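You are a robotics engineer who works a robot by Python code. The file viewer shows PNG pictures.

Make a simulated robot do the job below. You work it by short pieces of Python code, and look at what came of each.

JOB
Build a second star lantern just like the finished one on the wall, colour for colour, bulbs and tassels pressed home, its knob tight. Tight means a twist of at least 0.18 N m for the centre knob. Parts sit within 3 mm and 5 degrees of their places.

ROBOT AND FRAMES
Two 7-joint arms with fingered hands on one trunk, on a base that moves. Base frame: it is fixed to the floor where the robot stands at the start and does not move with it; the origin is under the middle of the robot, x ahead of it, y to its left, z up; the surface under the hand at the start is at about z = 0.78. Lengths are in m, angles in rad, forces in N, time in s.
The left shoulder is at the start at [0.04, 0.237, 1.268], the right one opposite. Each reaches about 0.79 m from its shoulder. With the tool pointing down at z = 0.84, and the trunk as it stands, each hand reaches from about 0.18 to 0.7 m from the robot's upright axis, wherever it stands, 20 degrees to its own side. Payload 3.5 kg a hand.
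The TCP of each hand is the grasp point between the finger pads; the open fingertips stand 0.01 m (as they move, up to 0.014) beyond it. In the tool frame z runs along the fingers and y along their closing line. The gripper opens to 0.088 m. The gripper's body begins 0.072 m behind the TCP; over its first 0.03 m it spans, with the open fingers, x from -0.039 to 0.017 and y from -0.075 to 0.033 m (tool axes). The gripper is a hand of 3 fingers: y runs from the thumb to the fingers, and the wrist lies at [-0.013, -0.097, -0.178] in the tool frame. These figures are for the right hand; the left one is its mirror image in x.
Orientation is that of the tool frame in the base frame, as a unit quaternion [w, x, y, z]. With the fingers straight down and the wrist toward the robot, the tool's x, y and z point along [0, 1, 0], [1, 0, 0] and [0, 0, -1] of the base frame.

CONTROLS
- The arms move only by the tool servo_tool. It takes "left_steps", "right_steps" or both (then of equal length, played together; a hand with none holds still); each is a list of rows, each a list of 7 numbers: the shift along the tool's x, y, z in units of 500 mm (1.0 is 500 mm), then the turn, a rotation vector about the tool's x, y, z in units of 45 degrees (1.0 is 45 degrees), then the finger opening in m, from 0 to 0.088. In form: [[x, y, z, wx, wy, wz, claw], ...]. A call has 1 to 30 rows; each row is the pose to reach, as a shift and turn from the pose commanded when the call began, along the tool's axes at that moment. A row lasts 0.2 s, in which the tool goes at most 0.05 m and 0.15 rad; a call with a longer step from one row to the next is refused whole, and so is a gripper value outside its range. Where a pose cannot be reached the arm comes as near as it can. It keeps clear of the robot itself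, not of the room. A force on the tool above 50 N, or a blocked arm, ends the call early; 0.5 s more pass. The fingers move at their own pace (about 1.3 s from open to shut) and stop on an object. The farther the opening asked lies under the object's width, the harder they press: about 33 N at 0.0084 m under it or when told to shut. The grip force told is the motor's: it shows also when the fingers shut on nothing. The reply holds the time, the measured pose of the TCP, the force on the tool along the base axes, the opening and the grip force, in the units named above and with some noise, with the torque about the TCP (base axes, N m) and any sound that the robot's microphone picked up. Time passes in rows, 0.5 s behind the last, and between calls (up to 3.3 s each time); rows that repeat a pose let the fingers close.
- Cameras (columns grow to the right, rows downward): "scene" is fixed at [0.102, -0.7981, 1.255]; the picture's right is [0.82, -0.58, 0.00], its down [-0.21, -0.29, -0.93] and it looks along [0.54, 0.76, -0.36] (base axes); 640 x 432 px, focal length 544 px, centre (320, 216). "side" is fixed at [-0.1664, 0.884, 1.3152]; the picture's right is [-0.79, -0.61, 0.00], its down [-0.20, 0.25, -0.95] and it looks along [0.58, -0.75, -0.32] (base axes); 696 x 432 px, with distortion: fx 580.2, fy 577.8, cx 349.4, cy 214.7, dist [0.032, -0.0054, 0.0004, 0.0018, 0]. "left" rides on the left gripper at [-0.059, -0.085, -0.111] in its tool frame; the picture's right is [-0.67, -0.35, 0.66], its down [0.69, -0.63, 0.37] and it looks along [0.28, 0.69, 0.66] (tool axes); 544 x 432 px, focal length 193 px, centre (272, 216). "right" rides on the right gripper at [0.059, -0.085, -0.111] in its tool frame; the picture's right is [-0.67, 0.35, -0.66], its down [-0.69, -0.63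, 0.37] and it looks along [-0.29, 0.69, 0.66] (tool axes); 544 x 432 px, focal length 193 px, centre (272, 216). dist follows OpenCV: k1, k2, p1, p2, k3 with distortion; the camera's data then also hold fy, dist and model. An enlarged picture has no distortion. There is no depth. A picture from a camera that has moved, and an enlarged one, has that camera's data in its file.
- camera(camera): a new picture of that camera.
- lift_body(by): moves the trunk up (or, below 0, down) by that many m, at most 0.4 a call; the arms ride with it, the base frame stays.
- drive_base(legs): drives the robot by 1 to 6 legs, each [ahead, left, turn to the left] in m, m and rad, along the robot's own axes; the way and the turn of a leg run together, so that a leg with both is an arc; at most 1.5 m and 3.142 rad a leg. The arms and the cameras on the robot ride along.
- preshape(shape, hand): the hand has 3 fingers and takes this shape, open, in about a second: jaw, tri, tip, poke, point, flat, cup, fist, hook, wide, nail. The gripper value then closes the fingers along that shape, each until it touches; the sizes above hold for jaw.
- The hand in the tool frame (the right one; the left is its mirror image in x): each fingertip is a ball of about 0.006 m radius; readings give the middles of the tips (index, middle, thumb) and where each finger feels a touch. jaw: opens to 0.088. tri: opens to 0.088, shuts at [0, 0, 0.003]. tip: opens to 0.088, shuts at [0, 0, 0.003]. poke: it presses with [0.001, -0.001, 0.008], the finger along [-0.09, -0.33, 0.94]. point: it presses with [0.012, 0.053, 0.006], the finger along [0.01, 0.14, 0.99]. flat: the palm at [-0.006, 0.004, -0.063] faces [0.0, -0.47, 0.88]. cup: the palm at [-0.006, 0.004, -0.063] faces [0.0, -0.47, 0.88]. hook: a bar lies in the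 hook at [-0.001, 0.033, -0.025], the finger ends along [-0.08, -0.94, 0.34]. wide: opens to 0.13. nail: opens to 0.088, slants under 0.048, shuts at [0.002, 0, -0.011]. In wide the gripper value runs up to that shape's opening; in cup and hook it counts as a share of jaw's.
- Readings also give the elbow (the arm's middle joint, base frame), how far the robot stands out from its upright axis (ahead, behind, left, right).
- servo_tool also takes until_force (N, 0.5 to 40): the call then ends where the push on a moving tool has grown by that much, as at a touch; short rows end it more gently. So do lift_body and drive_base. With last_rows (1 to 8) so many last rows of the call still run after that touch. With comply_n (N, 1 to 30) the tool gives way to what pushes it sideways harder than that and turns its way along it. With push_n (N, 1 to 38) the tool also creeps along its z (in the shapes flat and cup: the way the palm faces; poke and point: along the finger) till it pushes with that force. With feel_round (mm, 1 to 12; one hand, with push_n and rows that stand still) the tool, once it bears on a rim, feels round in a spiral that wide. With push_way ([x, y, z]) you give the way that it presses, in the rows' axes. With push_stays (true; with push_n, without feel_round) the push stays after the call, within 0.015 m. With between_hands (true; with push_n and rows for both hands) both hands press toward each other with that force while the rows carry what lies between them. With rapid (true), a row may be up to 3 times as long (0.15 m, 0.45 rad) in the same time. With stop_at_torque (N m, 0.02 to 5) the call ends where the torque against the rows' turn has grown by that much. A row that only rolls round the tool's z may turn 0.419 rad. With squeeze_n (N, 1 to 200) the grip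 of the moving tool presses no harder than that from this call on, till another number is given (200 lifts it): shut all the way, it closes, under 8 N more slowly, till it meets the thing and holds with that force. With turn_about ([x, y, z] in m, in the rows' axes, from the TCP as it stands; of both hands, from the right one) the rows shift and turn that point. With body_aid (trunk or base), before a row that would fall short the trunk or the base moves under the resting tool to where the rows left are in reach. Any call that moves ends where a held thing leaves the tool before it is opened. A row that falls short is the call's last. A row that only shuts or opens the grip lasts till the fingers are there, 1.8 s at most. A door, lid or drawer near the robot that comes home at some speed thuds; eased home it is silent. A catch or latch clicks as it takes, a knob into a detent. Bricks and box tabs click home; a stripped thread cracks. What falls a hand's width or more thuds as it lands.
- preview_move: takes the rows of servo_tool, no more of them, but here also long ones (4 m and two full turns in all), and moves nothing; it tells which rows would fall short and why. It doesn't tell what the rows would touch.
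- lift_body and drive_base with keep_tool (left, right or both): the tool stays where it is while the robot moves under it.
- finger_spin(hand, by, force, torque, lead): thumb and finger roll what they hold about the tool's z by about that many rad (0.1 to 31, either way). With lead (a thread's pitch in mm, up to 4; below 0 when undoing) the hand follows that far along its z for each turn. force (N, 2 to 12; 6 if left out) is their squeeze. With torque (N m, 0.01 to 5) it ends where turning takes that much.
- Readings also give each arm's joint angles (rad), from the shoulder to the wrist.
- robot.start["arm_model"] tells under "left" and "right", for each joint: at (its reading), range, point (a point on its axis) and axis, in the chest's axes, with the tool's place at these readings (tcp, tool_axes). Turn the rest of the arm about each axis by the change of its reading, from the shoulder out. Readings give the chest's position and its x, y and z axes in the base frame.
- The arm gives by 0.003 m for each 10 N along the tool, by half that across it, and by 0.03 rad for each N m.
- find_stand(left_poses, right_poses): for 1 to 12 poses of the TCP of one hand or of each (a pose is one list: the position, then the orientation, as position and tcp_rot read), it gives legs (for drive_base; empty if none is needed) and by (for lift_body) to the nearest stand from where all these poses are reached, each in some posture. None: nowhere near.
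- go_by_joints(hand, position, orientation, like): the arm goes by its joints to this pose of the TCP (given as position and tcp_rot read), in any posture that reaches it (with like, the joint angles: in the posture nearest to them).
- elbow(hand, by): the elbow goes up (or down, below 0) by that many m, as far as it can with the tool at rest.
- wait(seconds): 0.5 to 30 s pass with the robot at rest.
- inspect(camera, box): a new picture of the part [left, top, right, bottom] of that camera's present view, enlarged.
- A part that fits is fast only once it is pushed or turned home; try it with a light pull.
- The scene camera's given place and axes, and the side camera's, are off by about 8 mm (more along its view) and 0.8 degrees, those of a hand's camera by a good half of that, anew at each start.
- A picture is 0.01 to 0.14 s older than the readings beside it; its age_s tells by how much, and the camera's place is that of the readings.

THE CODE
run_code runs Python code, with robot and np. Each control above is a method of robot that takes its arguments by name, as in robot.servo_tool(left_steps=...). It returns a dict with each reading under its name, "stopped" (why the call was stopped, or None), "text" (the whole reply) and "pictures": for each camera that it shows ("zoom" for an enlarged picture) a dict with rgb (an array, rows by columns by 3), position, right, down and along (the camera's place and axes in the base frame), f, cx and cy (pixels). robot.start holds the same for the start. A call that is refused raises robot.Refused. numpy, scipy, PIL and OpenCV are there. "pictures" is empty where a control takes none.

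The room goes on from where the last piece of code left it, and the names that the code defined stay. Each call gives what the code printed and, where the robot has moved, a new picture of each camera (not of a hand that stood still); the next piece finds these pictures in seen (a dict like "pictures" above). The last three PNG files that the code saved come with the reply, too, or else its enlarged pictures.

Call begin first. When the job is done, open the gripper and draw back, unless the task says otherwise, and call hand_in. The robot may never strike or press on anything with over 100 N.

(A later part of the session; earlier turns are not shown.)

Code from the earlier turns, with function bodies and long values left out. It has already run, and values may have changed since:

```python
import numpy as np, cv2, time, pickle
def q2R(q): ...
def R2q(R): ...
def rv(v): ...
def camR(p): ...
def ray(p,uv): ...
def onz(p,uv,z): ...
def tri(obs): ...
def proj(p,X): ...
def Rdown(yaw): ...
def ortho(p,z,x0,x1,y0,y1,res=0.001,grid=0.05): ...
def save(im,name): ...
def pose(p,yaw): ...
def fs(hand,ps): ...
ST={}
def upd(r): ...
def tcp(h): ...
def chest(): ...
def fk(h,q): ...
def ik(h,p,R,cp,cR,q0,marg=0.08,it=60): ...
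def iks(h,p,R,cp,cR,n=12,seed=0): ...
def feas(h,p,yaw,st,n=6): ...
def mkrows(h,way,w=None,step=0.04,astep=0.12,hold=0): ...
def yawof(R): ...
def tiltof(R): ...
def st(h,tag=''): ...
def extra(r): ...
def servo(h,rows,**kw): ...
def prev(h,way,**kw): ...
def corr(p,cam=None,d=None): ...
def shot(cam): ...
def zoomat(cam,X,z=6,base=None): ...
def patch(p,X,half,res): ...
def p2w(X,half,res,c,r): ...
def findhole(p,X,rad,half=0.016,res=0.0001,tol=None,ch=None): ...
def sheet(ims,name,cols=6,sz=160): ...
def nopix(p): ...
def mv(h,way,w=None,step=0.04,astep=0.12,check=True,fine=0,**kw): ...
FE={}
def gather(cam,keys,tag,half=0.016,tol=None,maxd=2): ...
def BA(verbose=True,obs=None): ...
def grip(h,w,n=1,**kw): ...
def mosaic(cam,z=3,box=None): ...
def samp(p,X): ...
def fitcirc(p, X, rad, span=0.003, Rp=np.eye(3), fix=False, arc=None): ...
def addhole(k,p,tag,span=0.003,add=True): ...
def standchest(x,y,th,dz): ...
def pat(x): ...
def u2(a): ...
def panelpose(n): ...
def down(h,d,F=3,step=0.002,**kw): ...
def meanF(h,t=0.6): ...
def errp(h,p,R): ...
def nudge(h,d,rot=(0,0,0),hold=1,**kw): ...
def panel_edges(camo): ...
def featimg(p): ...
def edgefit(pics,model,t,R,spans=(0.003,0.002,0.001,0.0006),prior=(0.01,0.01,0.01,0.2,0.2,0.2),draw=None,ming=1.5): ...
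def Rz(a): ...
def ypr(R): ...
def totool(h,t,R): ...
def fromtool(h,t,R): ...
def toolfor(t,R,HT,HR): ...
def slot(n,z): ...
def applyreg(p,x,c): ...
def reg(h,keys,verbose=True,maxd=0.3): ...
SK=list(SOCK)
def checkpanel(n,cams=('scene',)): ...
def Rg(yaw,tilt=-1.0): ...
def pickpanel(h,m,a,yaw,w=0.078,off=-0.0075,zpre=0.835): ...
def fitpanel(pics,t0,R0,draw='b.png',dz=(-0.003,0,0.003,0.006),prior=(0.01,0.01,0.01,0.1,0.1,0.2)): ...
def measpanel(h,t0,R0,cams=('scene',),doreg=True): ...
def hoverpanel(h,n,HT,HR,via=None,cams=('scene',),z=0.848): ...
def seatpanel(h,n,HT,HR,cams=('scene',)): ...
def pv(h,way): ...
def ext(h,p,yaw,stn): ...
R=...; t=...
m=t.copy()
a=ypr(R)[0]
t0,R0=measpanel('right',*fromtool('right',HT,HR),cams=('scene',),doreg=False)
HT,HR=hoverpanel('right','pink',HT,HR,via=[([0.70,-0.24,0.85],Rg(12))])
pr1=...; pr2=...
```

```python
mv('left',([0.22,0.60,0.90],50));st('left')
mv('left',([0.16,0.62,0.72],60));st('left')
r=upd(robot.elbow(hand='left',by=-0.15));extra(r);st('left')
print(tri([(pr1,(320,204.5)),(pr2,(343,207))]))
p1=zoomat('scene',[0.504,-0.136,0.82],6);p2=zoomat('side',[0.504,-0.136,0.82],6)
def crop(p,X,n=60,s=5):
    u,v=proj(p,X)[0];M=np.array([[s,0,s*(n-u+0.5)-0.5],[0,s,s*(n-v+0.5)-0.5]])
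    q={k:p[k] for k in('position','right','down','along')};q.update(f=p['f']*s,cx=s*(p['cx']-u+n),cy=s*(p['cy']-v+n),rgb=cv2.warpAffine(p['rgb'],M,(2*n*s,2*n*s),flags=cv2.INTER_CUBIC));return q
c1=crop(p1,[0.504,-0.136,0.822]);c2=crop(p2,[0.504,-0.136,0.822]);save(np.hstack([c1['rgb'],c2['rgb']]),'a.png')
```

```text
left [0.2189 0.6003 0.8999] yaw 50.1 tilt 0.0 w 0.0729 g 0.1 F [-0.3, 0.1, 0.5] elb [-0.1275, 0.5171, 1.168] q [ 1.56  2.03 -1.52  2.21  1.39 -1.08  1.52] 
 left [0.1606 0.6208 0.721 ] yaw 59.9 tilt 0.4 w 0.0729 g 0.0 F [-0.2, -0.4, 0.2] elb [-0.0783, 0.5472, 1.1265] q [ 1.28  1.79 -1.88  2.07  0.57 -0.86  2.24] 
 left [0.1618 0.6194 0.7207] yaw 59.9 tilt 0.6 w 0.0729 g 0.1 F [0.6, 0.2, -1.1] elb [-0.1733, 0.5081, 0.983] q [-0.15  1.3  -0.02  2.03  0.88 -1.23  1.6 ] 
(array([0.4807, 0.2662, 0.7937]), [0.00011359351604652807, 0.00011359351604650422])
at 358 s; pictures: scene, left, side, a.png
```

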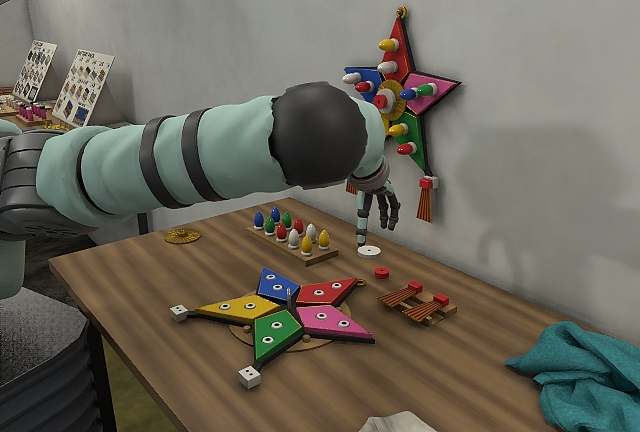

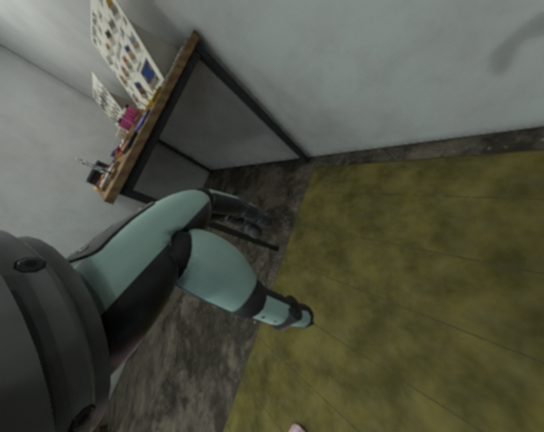

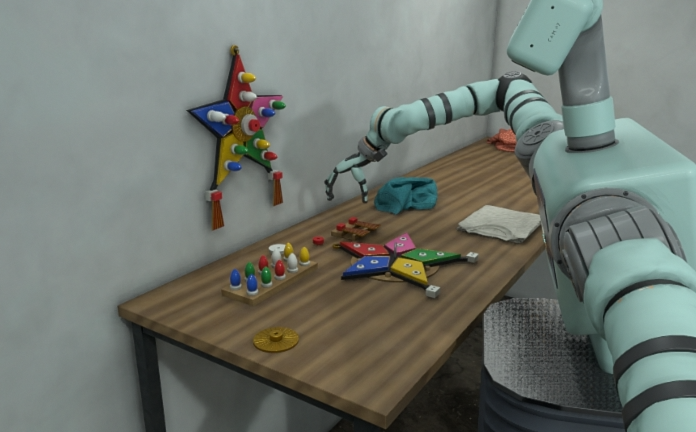

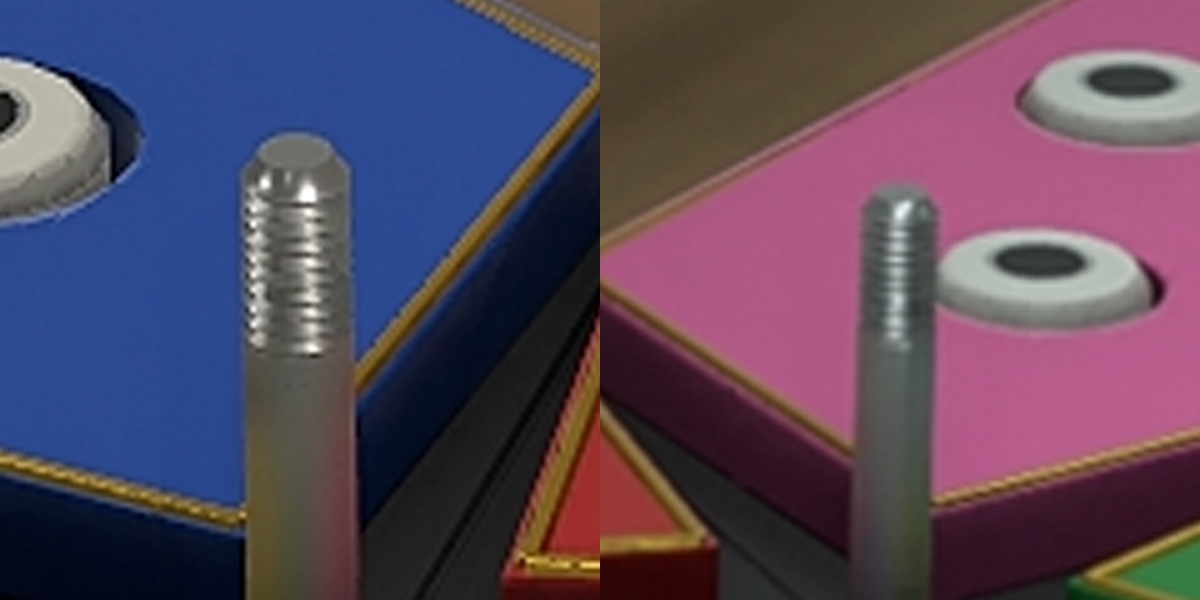

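```python
STUD,e=tri([(c1,(294,153)),(c2,(300,192))]);print('stud',STUD,e)
ROS=np.array([0.4807,0.2662,0.7937])
for p in(pr1,pr2):
    print(fitcirc(p,ROS,0.0035,0.001),fitcirc(p,ROS,0.0105,0.002),fitcirc(p,ROS-[0,0,0.0102],0.039,0.002))
for k,r0 in(('white',0.0228),('knob',0.0135)):
    p=zoomat('right',FE[k][0],6);print(k,fitcirc(p,FE[k][0],0.0035,0.0025),fitcirc(p,FE[k][0],r0,0.003))
mv('right',[([0.55,0.0,0.90],40),([0.4807,0.2662,0.86],55)],w=0.04);upd(robot.wait(seconds=0.5));st('right')
p=zoomat('right',ROS,3);save(p['rgb'],'a.png')
print(fitcirc(p,ROS,0.0035,0.002),fitcirc(p,ROS,0.0105,0.002),fitcirc(p,ROS-[0,0,0.0102],0.039,0.003))
```

```text
stud [ 0.504  -0.1356  0.8307] [3.0207375623928802e-05, 3.02073756240925e-05]
(array([0.4799, 0.266 , 0.7937]), np.float64(0.003100861841348315), 0.6777777777777778) (array([0.4806, 0.266 , 0.7937]), np.float64(0.01112864104138161), 0.8222222222222222) (array([0.4806, 0.2664, 0.7835]), np.float64(0.03901794465065333), 0.9)
(array([0.4804, 0.2661, 0.7937]), np.float64(0.0035734481259852196), 0.9111111111111111) (array([0.4805, 0.2661, 0.7937]), np.float64(0.011019260040909341), 0.8222222222222222) (array([0.4807, 0.2658, 0.7835]), np.float64(0.03895100010134578), 0.9333333333333333)
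white (array([ 0.7627, -0.025 ,  0.7872]), np.float64(0.003552511784001104), 1.0) (array([ 0.7627, -0.025 ,  0.7872]), np.float64(0.022943882476669147), 1.0)
knob (array([ 0.7174, -0.1166,  0.7933]), np.float64(0.003276880773292237), 1.0) (array([ 0.7173, -0.1166,  0.7933]), np.float64(0.013603437864337115), 0.9666666666666667)
 right [0.4795 0.2663 0.859 ] yaw 55.1 tilt 0.1 w 0.0399 g 0.1 F [0.0, -0.1, -0.3] elb [0.4902, -0.1053, 1.0389] q [ 1.59  0.66 -1.23  1.77  1.33 -1.42  1.42] 
(array([0.4818, 0.2649, 0.7937]), np.float64(0.0035518790638990835), 0.9888888888888889) (array([0.4814, 0.2648, 0.7937]), np.float64(0.010740944448183048), 0.9333333333333333) (array([0.4819, 0.2649, 0.7835]), np.float64(0.038998675611428564), 0.9555555555555556)
at 362 s; pictures: scene, right, side, a.png
```

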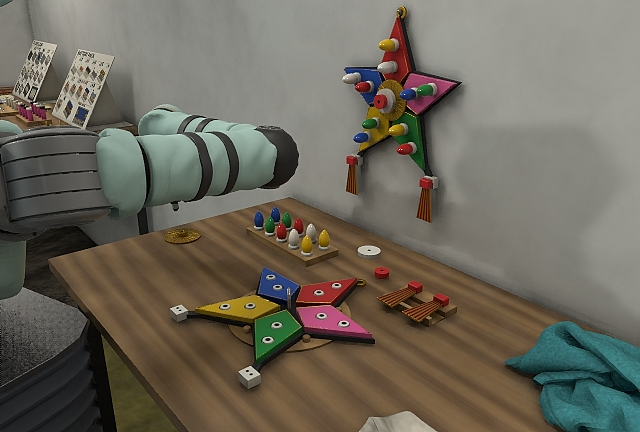

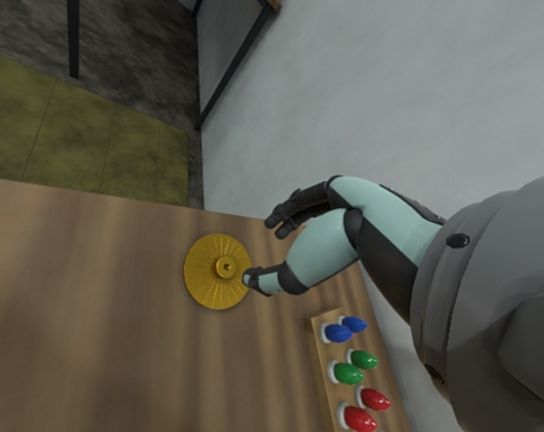

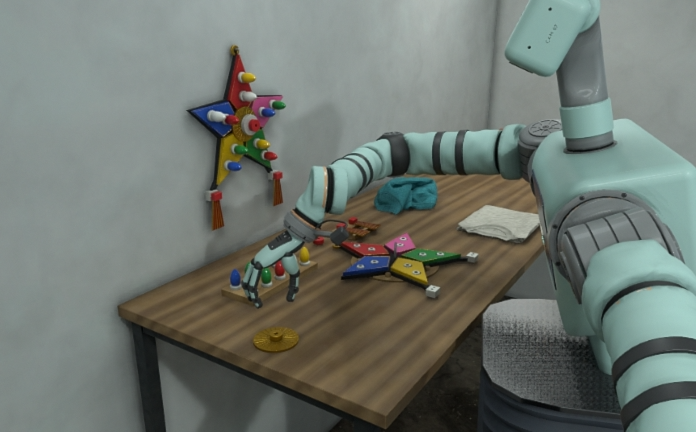

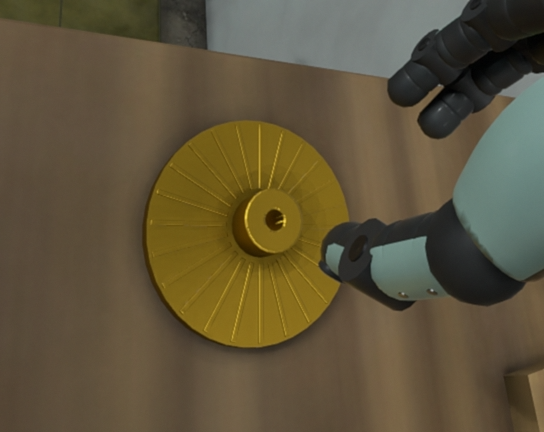

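```python
h='right'
g=np.array([0.4815,0.265])
mv(h,([g[0],g[1],0.803],Rg(55,-0.7)),step=0.015);upd(robot.wait(seconds=0.5))
c=fitcirc(zoomat(h,ROS,4),ROS,0.0035,0.0025);print(c);st(h)
g=c[0] if c[2]>0.7 else g
mv(h,([g[0],g[1],0.799],Rg(55,-0.7)),step=0.003)
down(h,0.009,F=2.5,step=0.001);st(h,'touch')
nudge(h,[0,0,0.0005])
servo(h,[[0,0,0,0,0,0,0.008]]*4,squeeze_n=12);st(h,'shut');print(ST.get(h+'_touch'),ST[h+'_fingertips'])
p,R=tcp(h);mv(h,(p+[0,0,0.012],R),step=0.003);upd(robot.wait(seconds=1));st(h,'lift');print(ST.get(h+'_touch'))
X=tcp(h)[0]
pics=[zoomat(h,X,3),zoomat('side',X,6)];save(np.hstack([p['rgb'][:432] for p in pics]),'a.png')
```

```text
(array([0.4799, 0.2639, 0.7937]), np.float64(0.0035311986125061354), 0.9222222222222223)
 right [0.4828 0.2619 0.8028] yaw 55.1 tilt 0.5 w 0.0399 g 0.0 F [-0.8, -0.1, 0.5] elb [0.4836, -0.1109, 1.0051] q [ 1.48  0.63 -1.26  1.74  1.16 -1.33  1.4 ] 
   > stopped in row 9 (right hand): the force on the tool changed by as much as was asked; the commanded pose now lies on the row's line, as far along as the tool got
touch right [0.4803 0.266  0.7952] yaw 55.2 tilt 0.9 w 0.0391 g 0.2 F [-0.6, 0.7, 1.7] elb [0.4826, -0.1059, 1.0] q [ 1.46  0.61 -1.28  1.72  1.13 -1.31  1.41] STOP stopped in row 9 (right hand): the force on the tool changed by as much as was asked; the commanded pose now lies on the row's line, as far along as the tool got
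shut right [0.4806 0.2658 0.7949] yaw 55.2 tilt 0.9 w 0.0144 g 10.2 F [0.5, -1.0, 0.5] elb [0.4826, -0.1059, 1.0] q [ 1.46  0.61 -1.28  1.72  1.12 -1.31  1.41] 
[[0.004, 0.0095, 0.0032], [-0.0046, 0.0104, 0.0018], [0.0012, -0.0113, 0.003]] [[0.008, 0.0121, 0.0032], [-0.007, 0.0135, 0.0033], [-0.0001, -0.0149, 0.0016]]
lift right [0.4792 0.2655 0.8054] yaw 55.2 tilt 1.0 w 0.015 g 11.5 F [-0.7, 0.2, 0.0] elb [0.4855, -0.1068, 1.0073] q [ 1.48  0.62 -1.27  1.74  1.15 -1.33  1.42] 
[[0.0052, 0.0092, 0.0036], [-0.0057, 0.0103, 0.0029], [0.0002, -0.0114, 0.0034]]
at 372 s; pictures: scene, right, side, a.png
```

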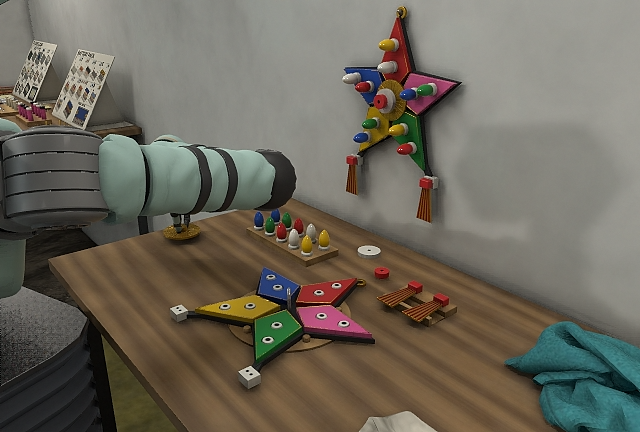

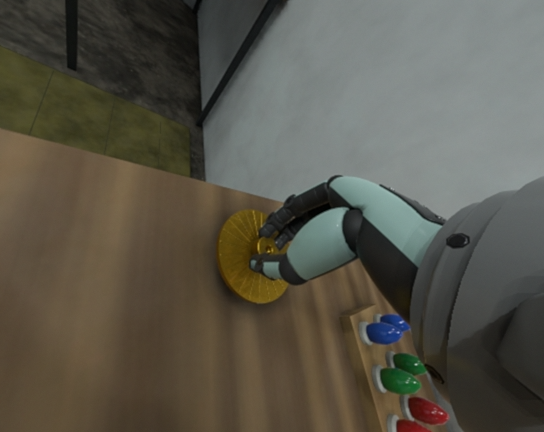

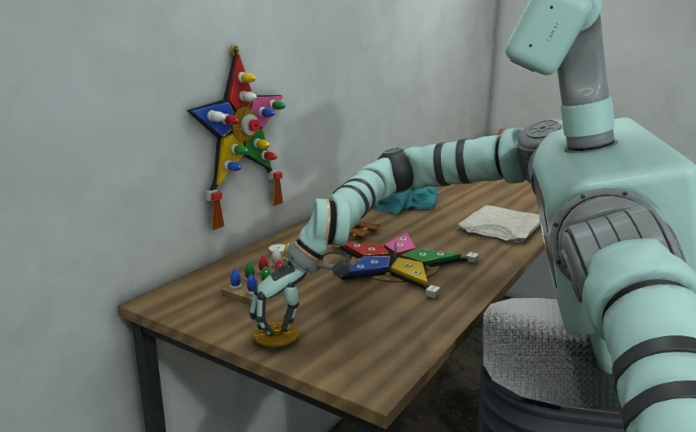

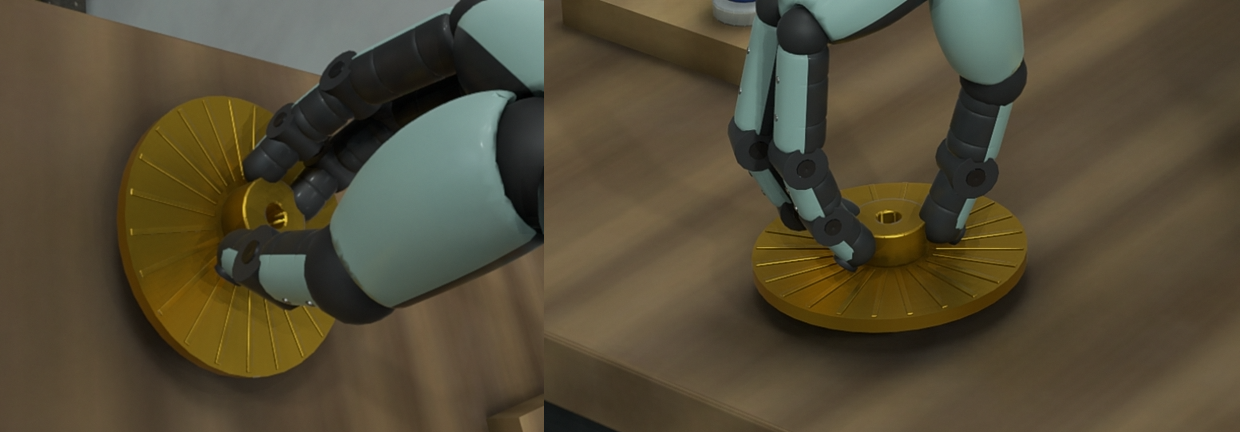

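```python
lib10=r'''
def revmodel(circs):
    # circs: (r,z,which,K) which: all / near / far
    def model(co):
        P=[];T=[];K=[];az=np.arctan2(co[1],co[0])
        for r,z,wh,k in circs:
            n=int(max(16,min(90,2*np.pi*r/0.002)))
            for t in np.linspace(0,2*np.pi,n,endpoint=False):
                c=np.cos(t-az)
                if (wh=='near' and c<0.15) or (wh=='far' and c>0.0): continue
                P.append([r*np.cos(t),r*np.sin(t),z]);T.append([-np.sin(t),np.cos(t),0]);K.append(k)
        return np.array(P),np.array(T),np.array(K)
    return model
def axis_tilt(R): return np.round(np.degrees([R[0,2],R[1,2]]),2)
def uprightR(n):
    n=n/np.linalg.norm(n);v=np.cross([0,0,1],n);s=np.linalg.norm(v)
    return rv(v/s*np.arcsin(s)) if s>1e-9 else np.eye(3)
def fitrev(pics,model,t0,R0,starts=((0,0,0),(0,0,0.002),(0,0,-0.002)),draw='b.png',prior=(0.005,0.005,0.005,0.1,0.1,0.01),spans=(0.003,0.002,0.001,0.0006)):
    best=None
    for d in starts:
        r=edgefit(pics,model,t0+np.array(d),R0,spans=spans,prior=prior)
        if best is None or r[2]>best[2]: best=r
    t,R,n1,n2=edgefit(pics,model,best[0],best[1],spans=(0.0008,0.0005),prior=prior,draw=draw)
    return t,uprightR(R[:,2]),n1,n2
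def toolfor_rev(h,t,R,X,level=True):
    # tool pose that brings the held axis point t (axis R[:,2]) to X, upright
    p,Rt=tcp(h);C=uprightR(R[:,2]).T if level else np.eye(3)
    return np.array(X)+C@(p-t),C@Rt
'''
open('lib10.py','w').write(lib10); exec(lib10)
MROS=revmodel([(0.0035,0,'all',0),(0.039,-0.0102,'far',1),(0.039,-0.0102,'near',0),(0.039,-0.0142,'near',1)])
p,R=tcp(h);mv(h,([p[0],p[1],0.86],R),step=0.02)
mv(h,[([0.50,0.05,0.86],Rz(-10)@R),([STUD[0],STUD[1],0.853],Rz(-25)@R)],step=0.03);upd(robot.wait(seconds=0.5));st(h)
def measrev(h,model,t0,R0=np.eye(3),cams=('scene','side'),zh=3,doreg=True,keys=None,**kw):
    f=reg(h,keys or SK) if doreg else (lambda p:p)
    pics=([f(zoomat(h,t0,zh))] if zh else [])+[zoomat(c,t0,6) for c in cams]
    t,R,n1,n2=fitrev(pics,model,t0,R0,**kw);print('part',t,'tilt',axis_tilt(R),n1,n2,'rel tcp',np.round((t-tcp(h)[0])*1000,1));return t,R
t0,R0=measrev(h,MROS,tcp(h)[0]+[0,0,-0.001])
```

```text
right [ 0.5008 -0.1363  0.8528] yaw 30.1 tilt 1.0 w 0.0155 g 11.5 F [-0.5, 0.1, -0.6] elb [0.3209, -0.4079, 1.1983] q [ 0.58  2.11 -0.76  2.51  0.91 -0.67  1.56] 
reg ['pinki', 'pinko', 'greeni', 'greeno', 'yeli', 'yelo', 'bluei', 'blueo'] [-0.12 -0.43  0.04] [ 0.06 -0.02  0.05]
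part [ 0.5028 -0.1368  0.8522] tilt [ 0.62 -0.23] 230.0 410 rel tcp [ 2.  -0.5 -0.6]
at 378 s; pictures: scene, right, side, b.png
```

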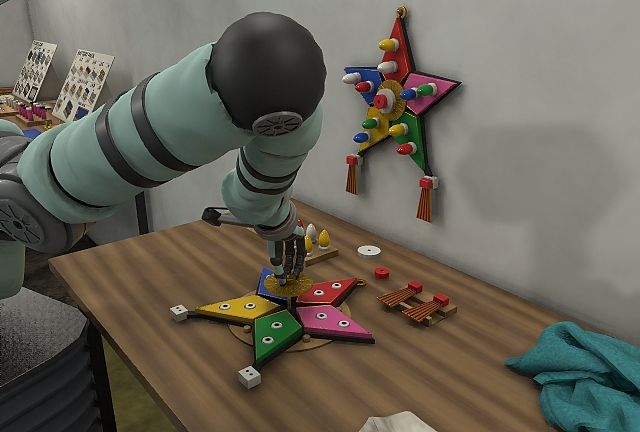

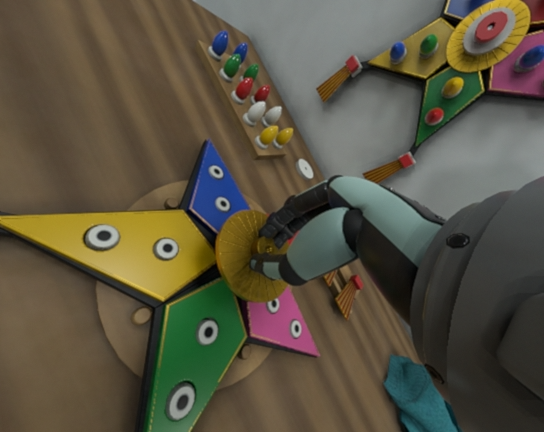

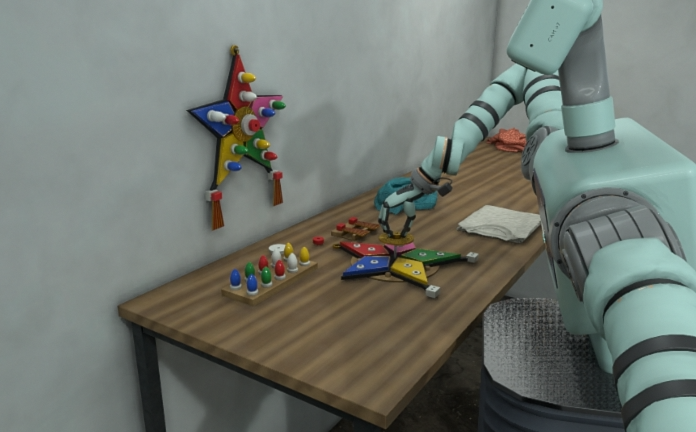

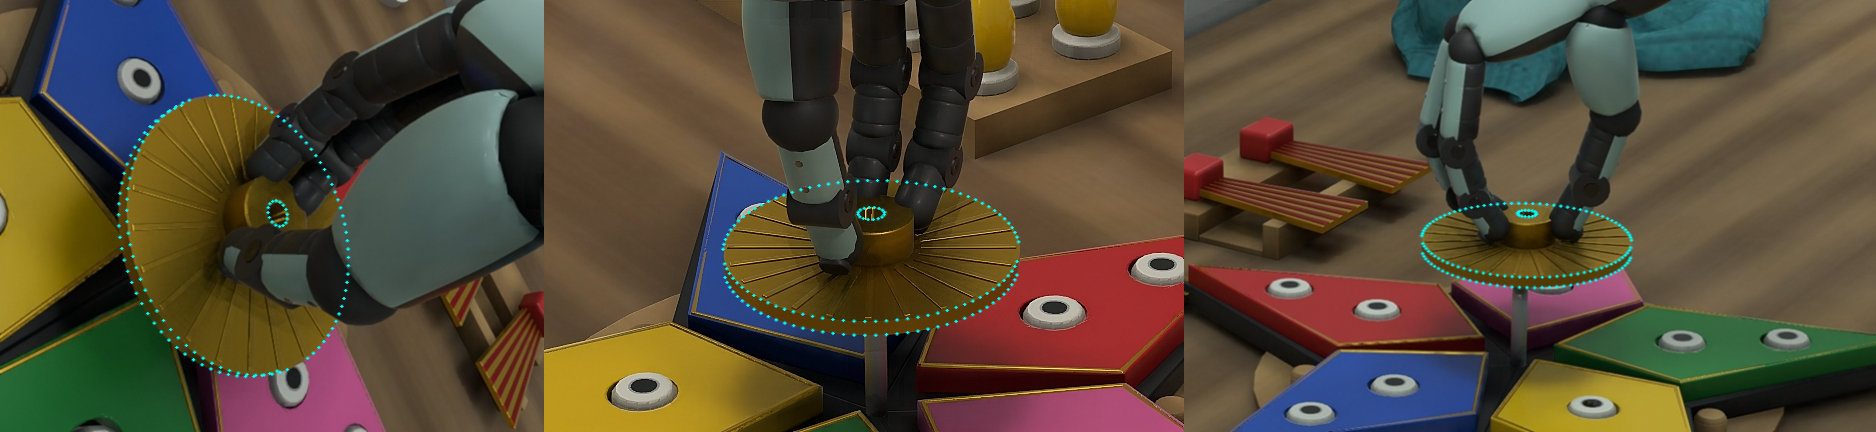

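```python
r=upd(robot.lift_body(by=0.06));extra(r);st('right');st('left')
mv(h,([STUD[0]-0.001,STUD[1],0.853],Rg(30,-0.7)),step=0.015);upd(robot.wait(seconds=0.5));st(h)
def align(h,meas,X,tol=0.0005,n=6,level=True):
    for i in range(n):
        t,R=meas();e=(t-X)
        if np.linalg.norm(e[:2])<tol and abs(e[2])<0.0012 and (not level or np.abs(axis_tilt(R)).max()<1.5): return t,R,True
        lv=level and np.abs(axis_tilt(R)).max()>1.0
        W=toolfor_rev(h,t,R,X,lv);servo(h,mkrows(h,[W],step=0.003,astep=0.03,hold=1));upd(robot.wait(seconds=0.5))
    t,R=meas();return t,R,np.linalg.norm((t-X)[:2])<tol
t0,R0,ok=align(h,lambda:measrev(h,MROS,tcp(h)[0]+[0.0015,0,-0.001]),np.r_[STUD[:2],0.848]);print(ok)
```

```text
right [ 0.5024 -0.1373  0.9129] yaw 30.2 tilt 1.0 w 0.0151 g 12.0 F [0.4, 0.2, -0.7] elb [0.3189, -0.4278, 1.226] q [ 0.37  1.93 -0.57  2.42  1.04 -0.8   1.43] 
 left [0.1601 0.6202 0.7792] yaw 59.9 tilt 0.5 w 0.0729 g 0.0 F [0.3, 0.2, -0.7] elb [-0.1778, 0.4795, 0.993] q [-0.07  1.11 -0.03  1.94  0.88 -1.34  1.44] 
 right [ 0.503  -0.1355  0.8527] yaw 29.6 tilt 0.9 w 0.0155 g 11.7 F [-0.2, 1.3, -0.4] elb [0.3314, -0.4356, 1.156] q [ 0.31  1.71 -0.63  2.35  0.85 -0.89  1.47] 
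reg ['pinki', 'pinko', 'greeni', 'greeno', 'yeli', 'yelo', 'bluei', 'blueo'] [ 0.05 -0.17  0.42] [ 0.07 -0.04  0.01]
part [ 0.5028 -0.1359  0.8514] tilt [ 0.91 -0.65] 223.0 408 rel tcp [-0.2 -0.4 -1.3]
reg ['pinki', 'pinko', 'greeni', 'greeno', 'yeli', 'yelo', 'bluei', 'blueo'] [-0.81 -0.46  0.63] [ 0.03 -0.04 -0.01]
part [ 0.5043 -0.1353  0.8488] tilt [ 0.79 -0.62] 230.0 409 rel tcp [ 1.1 -0.8 -1.5]
True
at 382 s; pictures: scene, right, left, side, b.png
```

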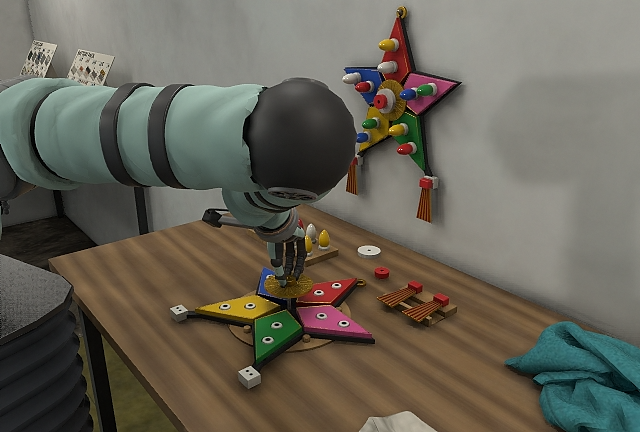

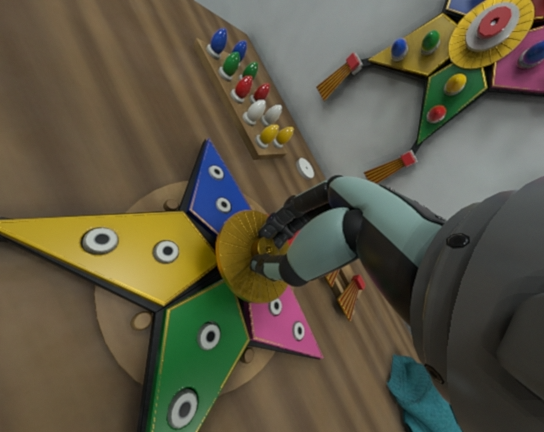

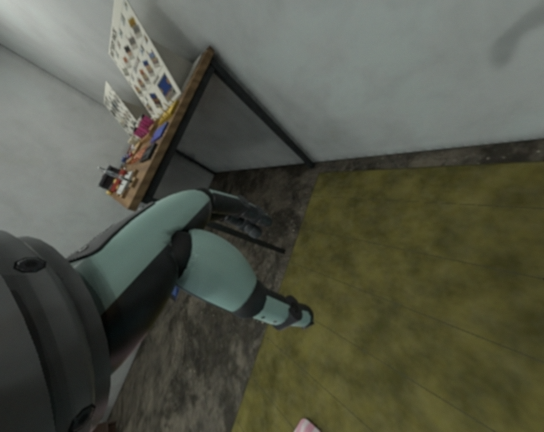

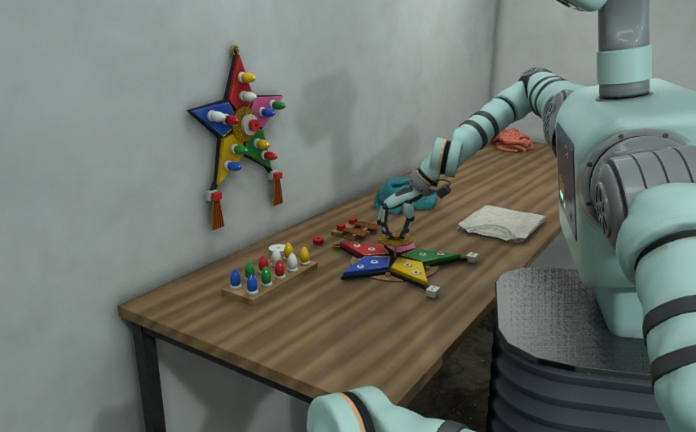

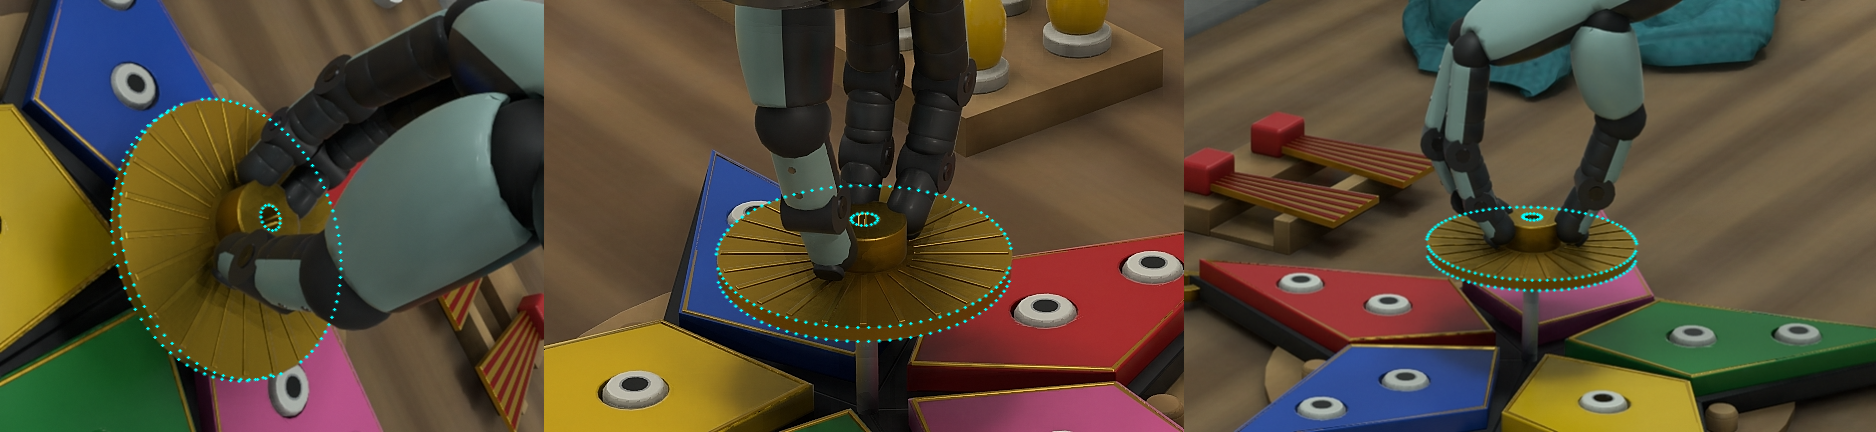

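```python
down(h,0.014,F=2.5,step=0.001);print(meanF(h));st(h)
t0,R0=measrev(h,MROS,tcp(h)[0]+[0.001,0,-0.001])
if not ST['stopped'] and t0[2]<0.840:
    down(h,0.026,F=3,step=0.001);print(meanF(h));st(h)
    t0,R0=measrev(h,MROS,tcp(h)[0]+[0.001,0,-0.001])
```

```text
[ 0.11 -0.11 -0.19]
 right [ 0.5035 -0.1356  0.8354] yaw 29.6 tilt 0.9 w 0.015 g 11.7 F [0.6, 0.2, -1.0] elb [0.3321, -0.4369, 1.141] q [ 0.29  1.65 -0.65  2.32  0.8  -0.9   1.46] 
reg ['pinki', 'pinko', 'greeni', 'greeno', 'yeli', 'yelo', 'bluei', 'blueo'] [-0.4  -0.51 -0.3 ] [ 0.04 -0.03 -0.01]
part [ 0.5043 -0.1358  0.8347] tilt [ 0.17 -0.8 ] 235.0 406 rel tcp [ 0.8 -0.2 -0.7]
   > stopped in row 23 (right hand): the force on the tool changed by as much as was asked; the commanded pose now lies on the row's line, as far along as the tool got
[ 0.11 -0.07  1.19]
 right [ 0.504  -0.135   0.8142] yaw 29.6 tilt 0.9 w 0.015 g 12.0 F [0.4, -0.2, 1.1] elb [0.3303, -0.4373, 1.1186] q [ 0.28  1.58 -0.67  2.28  0.75 -0.91  1.45] 
reg ['pinki', 'pinko', 'greeni', 'yeli', 'yelo', 'bluei', 'blueo'] [-0.5   0.59  0.37] [ 0.06 -0.05  0.02]
part [ 0.5043 -0.1351  0.8135] tilt [-0.08 -0.02] 243.0 408 rel tcp [ 0.3 -0.1 -0.7]
at 392 s; pictures: scene, right, side, b.png
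```

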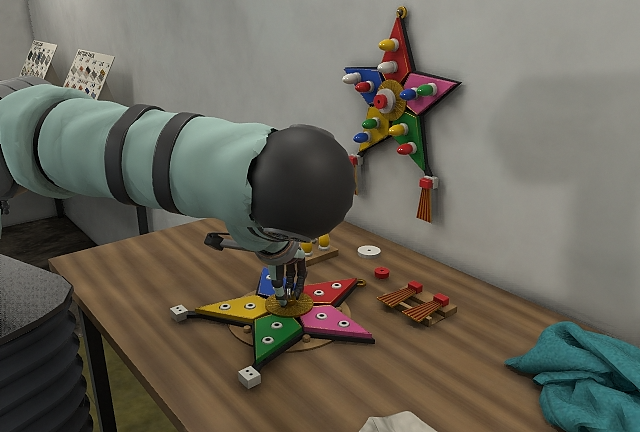

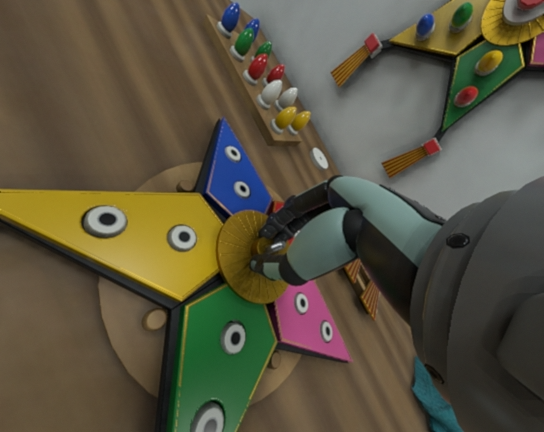

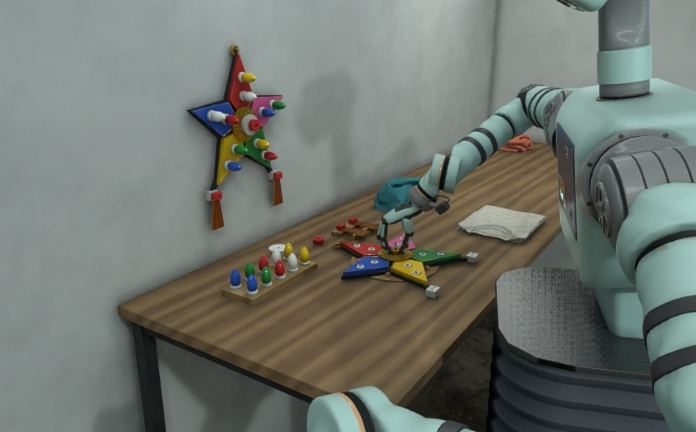

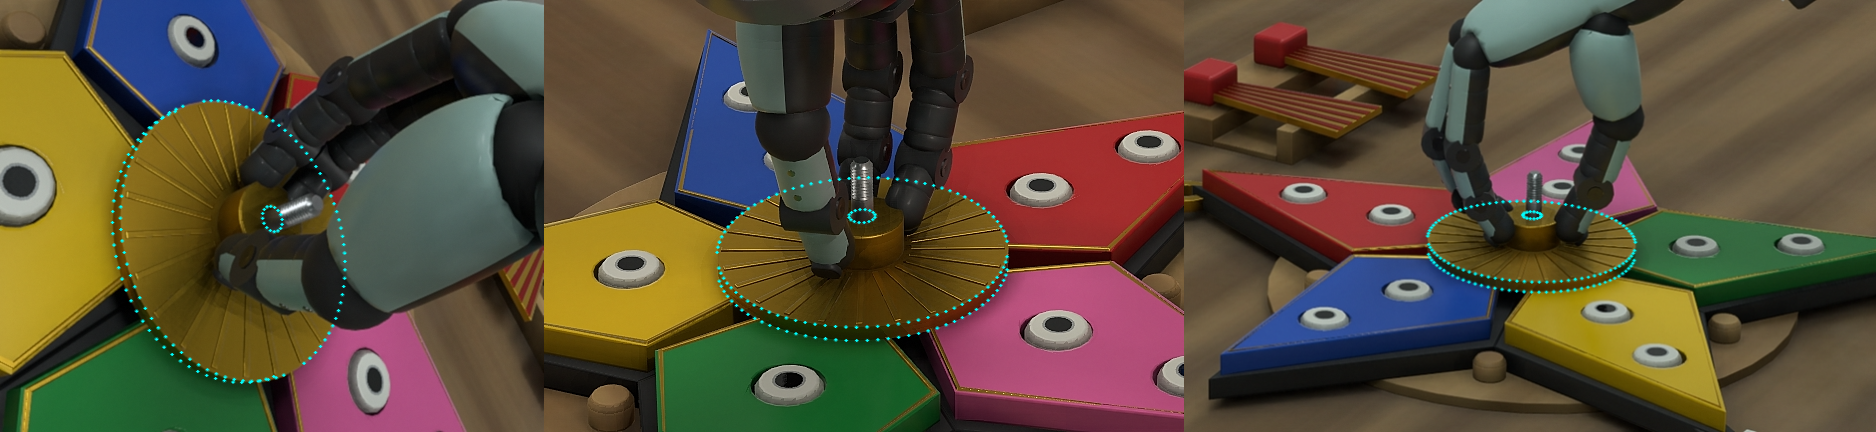

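```python
grip(h,0.04,2);p,R=tcp(h);mv(h,(p+[0,0,0.05],R),step=0.015)
WH=FE['white'][0]
mv(h,[([0.70,-0.06,0.86],Rg(20)),([WH[0],WH[1],0.83],Rg(20))],w=0.058,step=0.03)
mv(h,([WH[0],WH[1],0.803],Rg(20)),step=0.01);upd(robot.wait(seconds=0.5));st(h)
c=fitcirc(zoomat(h,WH,4),WH,0.023,0.003);print(c)
g=c[0]
mv(h,([g[0],g[1],0.796],Rg(20)),step=0.003)
down(h,0.011,F=2.5,step=0.001);st(h,'touch')
servo(h,[[0,0,0,0,0,0,0.058]]*6,push_n=3.5);print(ST.get(h+'_touch'),ST.get(h+'_mean force'))
servo(h,[[0,0,0,0,0,0,0.03]]*4,squeeze_n=10);st(h,'shut');print(ST.get(h+'_touch'))
p,R=tcp(h);mv(h,(p+[0,0,0.012],R),step=0.003);upd(robot.wait(seconds=1));st(h,'lift');print(ST.get(h+'_touch'))
MWH=revmodel([(0.00355,0,'all',0),(0.023,0,'all',0),(0.023,-0.008,'near',0)])
t0,R0=measrev(h,MWH,tcp(h)[0]+[0,0,-0.002],doreg=False)
```

```text
right [ 0.7601 -0.0257  0.8007] yaw 20.0 tilt 0.9 w 0.0561 g 0.0 F [0.3, 0.3, 0.6] elb [0.4416, -0.2435, 1.0223] q [ 1.    0.87 -0.79  1.07  1.13 -1.    0.79] 
(array([ 0.7619, -0.0243,  0.7872]), np.float64(0.022885942860175118), 0.8222222222222222)
   > stopped in row 9 (right hand): the force on the tool changed by as much as was asked; the commanded pose now lies on the row's line, as far along as the tool got
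touch right [ 0.7623 -0.0252  0.7915] yaw 20.2 tilt 1.2 w 0.0558 g 0.0 F [-1.1, -0.8, -0.4] elb [0.4428, -0.2399, 1.0177] q [ 1.    0.84 -0.79  1.03  1.11 -0.96  0.77] STOP stopped in row 9 (right hand): the force on the tool changed by as much as was asked; the commanded pose now lies on the row's line, as far along as the tool got
[None, None, [0.0025, -0.04, 0.0095]] [0.56, 0.11, 3.44]
shut right [ 0.762  -0.0255  0.7897] yaw 20.0 tilt 1.1 w 0.0356 g 10.4 F [-1.7, -0.8, 3.4] elb [0.4431, -0.2408, 1.0216] q [ 1.    0.84 -0.79  1.02  1.12 -0.96  0.77] 
[[0.0058, 0.017, 0.0024], [-0.0067, 0.0181, 0.0027], [-0.0002, -0.0273, 0.0052]]
lift right [ 0.761  -0.0249  0.8001] yaw 19.9 tilt 1.3 w 0.0354 g 7.2 F [0.3, -0.8, -0.2] elb [0.4418, -0.2427, 1.0238] q [ 1.    0.86 -0.78  1.06  1.12 -0.99  0.79] 
[[0.0058, 0.0173, 0.0032], [-0.0073, 0.0181, 0.0032], [-0.0021, -0.0242, 0.0033]]
part [ 0.7602 -0.0277  0.7968] tilt [ 0.48 -1.64] 234.0 317 rel tcp [-0.8 -2.8 -3.3]
at 409 s; pictures: scene, right, side, b.png
```

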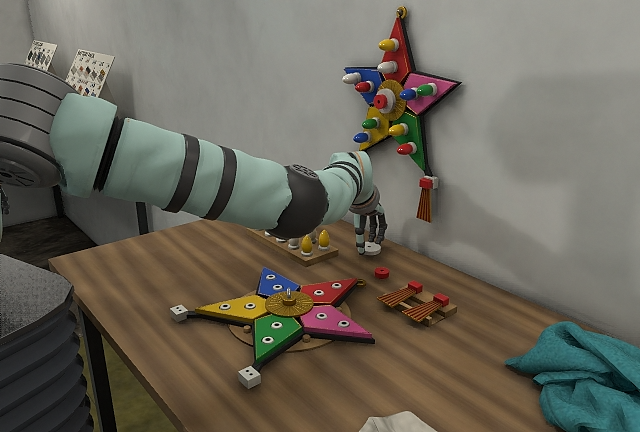

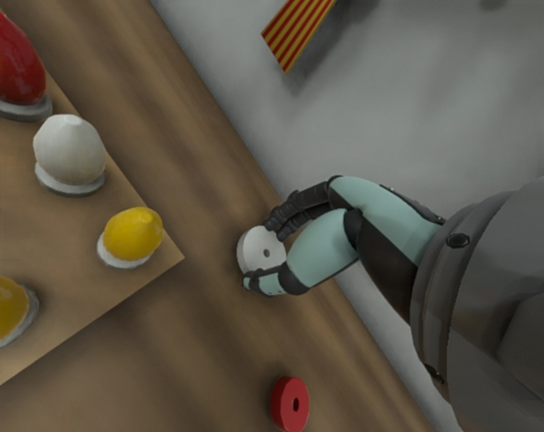

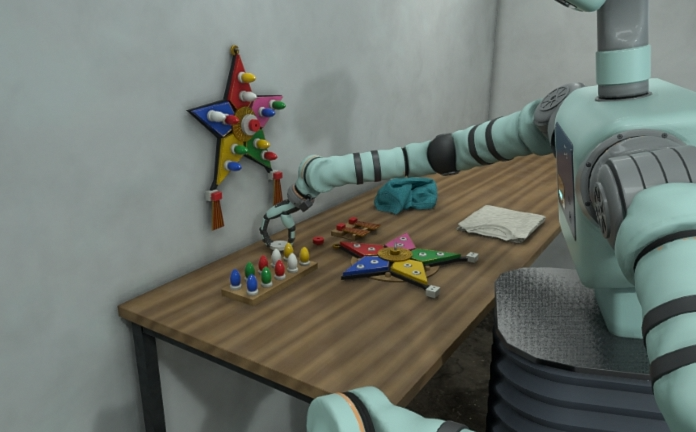

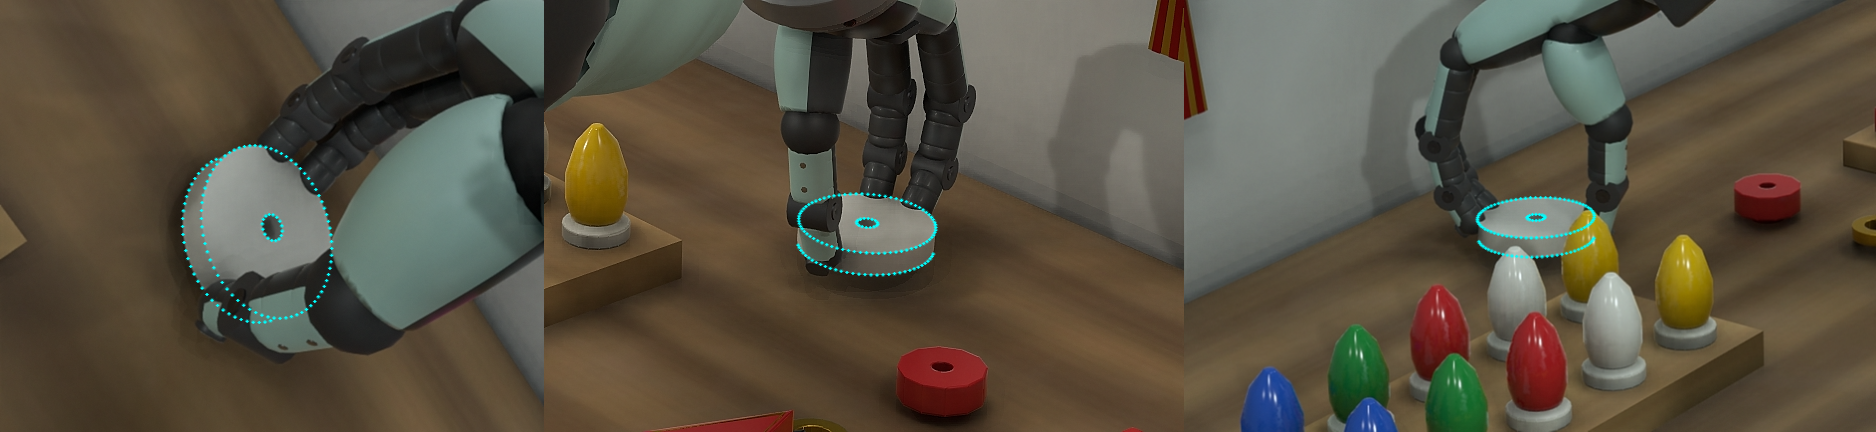

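```python
print(ST[h+'_fingertips'])
down(h,0.014,F=2,step=0.001);st(h)
grip(h,0.058,2);nudge(h,[0,0,0.003]);upd(robot.wait(seconds=0.5))
c=fitcirc(zoomat(h,WH,4),WH,0.023,0.004);print(c);g=c[0]
mv(h,([g[0],g[1],0.7935],Rg(20,0.3)),step=0.002)
down(h,0.008,F=2.5,step=0.001);st(h,'touch')
servo(h,[[0,0,0,0,0,0,0.058]]*8,push_n=6);print(ST.get(h+'_touch'),ST.get(h+'_mean force'),ST[h+'_fingertips']);st(h)
servo(h,[[0,0,0,0,0,0,0.02]]*4,squeeze_n=8);st(h,'shut');print(ST.get(h+'_touch'),ST[h+'_fingertips'])
p,R=tcp(h);mv(h,(p+[0,0,0.012],R),step=0.003);upd(robot.wait(seconds=1));st(h,'lift');print(ST.get(h+'_touch'),ST[h+'_fingertips'])
t0,R0=measrev(h,MWH,tcp(h)[0]+[0,0,-0.002],doreg=False)
upd(robot.wait(seconds=3));t0,R0=measrev(h,MWH,t0,doreg=False);st(h)
```

```text
[[0.0081, 0.0211, 0.0032], [-0.0074, 0.0223, 0.004], [-0.0013, -0.0291, 0.0036]]
   > stopped in row 12 (right hand): the force on the tool changed by as much as was asked; the commanded pose now lies on the row's line, as far along as the tool got
 right [ 0.7621 -0.0262  0.7906] yaw 19.9 tilt 1.3 w 0.036 g 7.7 F [0.1, 0.0, -1.0] elb [0.4398, -0.2391, 1.0202] q [ 0.99  0.84 -0.79  1.03  1.11 -0.97  0.78] STOP stopped in row 12 (right hand): the force on the tool changed by as much as was asked; the commanded pose now lies on the row's line, as far along as the tool got
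(array([ 0.7604, -0.0271,  0.7872]), np.float64(0.02313550184432553), 0.8111111111111111)
   > stopped in row 5 (right hand): the force on the tool changed by as much as was asked; the commanded pose now lies on the row's line, as far along as the tool got
touch right [ 0.7607 -0.0275  0.7909] yaw 20.1 tilt 0.6 w 0.0582 g 0.1 F [-0.2, -0.5, 1.6] elb [0.4412, -0.2378, 1.019] q [ 1.    0.84 -0.78  1.01  1.16 -1.    0.75] STOP stopped in row 5 (right hand): the force on the tool changed by as much as was asked; the commanded pose now lies on the row's line, as far along as the tool got
[None, [-0.0098, 0.0347, 0.0104], None] [0.4, -0.36, 4.81] [[0.0073, 0.0351, 0.0027], [-0.0073, 0.0353, 0.0036], [-0.0006, -0.0364, 0.0025]]
 right [ 0.7598 -0.0262  0.7907] yaw 20.2 tilt 0.4 w 0.0584 g 0.0 F [-0.5, 0.5, 6.5] elb [0.4418, -0.2376, 1.0171] q [ 1.    0.84 -0.78  1.01  1.15 -0.99  0.75] 
shut right [ 0.7595 -0.0258  0.7908] yaw 20.1 tilt 0.5 w 0.0376 g 7.8 F [1.5, 0.1, 7.6] elb [0.4418, -0.2376, 1.0171] q [ 1.    0.84 -0.78  1.01  1.15 -0.99  0.75] 
[[0.0076, 0.0251, 0.0086], [-0.0069, 0.0224, 0.0033], [-0.0012, -0.0211, 0.002]] [[0.0074, 0.0254, 0.0038], [-0.0072, 0.0252, 0.0026], [0.0003, -0.0254, 0.002]]
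lift right [ 0.7608 -0.0282  0.7987] yaw 20.0 tilt 0.7 w 0.038 g 5.7 F [0.0, 0.4, 0.3] elb [0.4433, -0.2411, 1.0233] q [ 1.    0.85 -0.78  1.03  1.17 -1.02  0.76] 
[[0.0065, 0.0203, 0.0036], [-0.0061, 0.0206, 0.0022], [-0.0002, -0.0209, 0.0023]] [[0.0077, 0.0247, 0.0027], [-0.0072, 0.0252, 0.0026], [0.0004, -0.0256, 0.002]]
part [ 0.7609 -0.0277  0.7966] tilt [ 1.24 -1.55] 180.0 325 rel tcp [ 0.1  0.5 -2.1]
part [ 0.7609 -0.0276  0.7965] tilt [ 1.27 -1.49] 189.0 321 rel tcp [ 0.1  0.7 -2.1]
 right [ 0.7608 -0.0283  0.7986] yaw 20.0 tilt 0.7 w 0.038 g 5.2 F [0.8, -0.4, 0.0] elb [0.4433, -0.2411, 1.0233] q [ 1.    0.85 -0.78  1.03  1.17 -1.02  0.76]
at 425 s; pictures: scene, side, b.png
```

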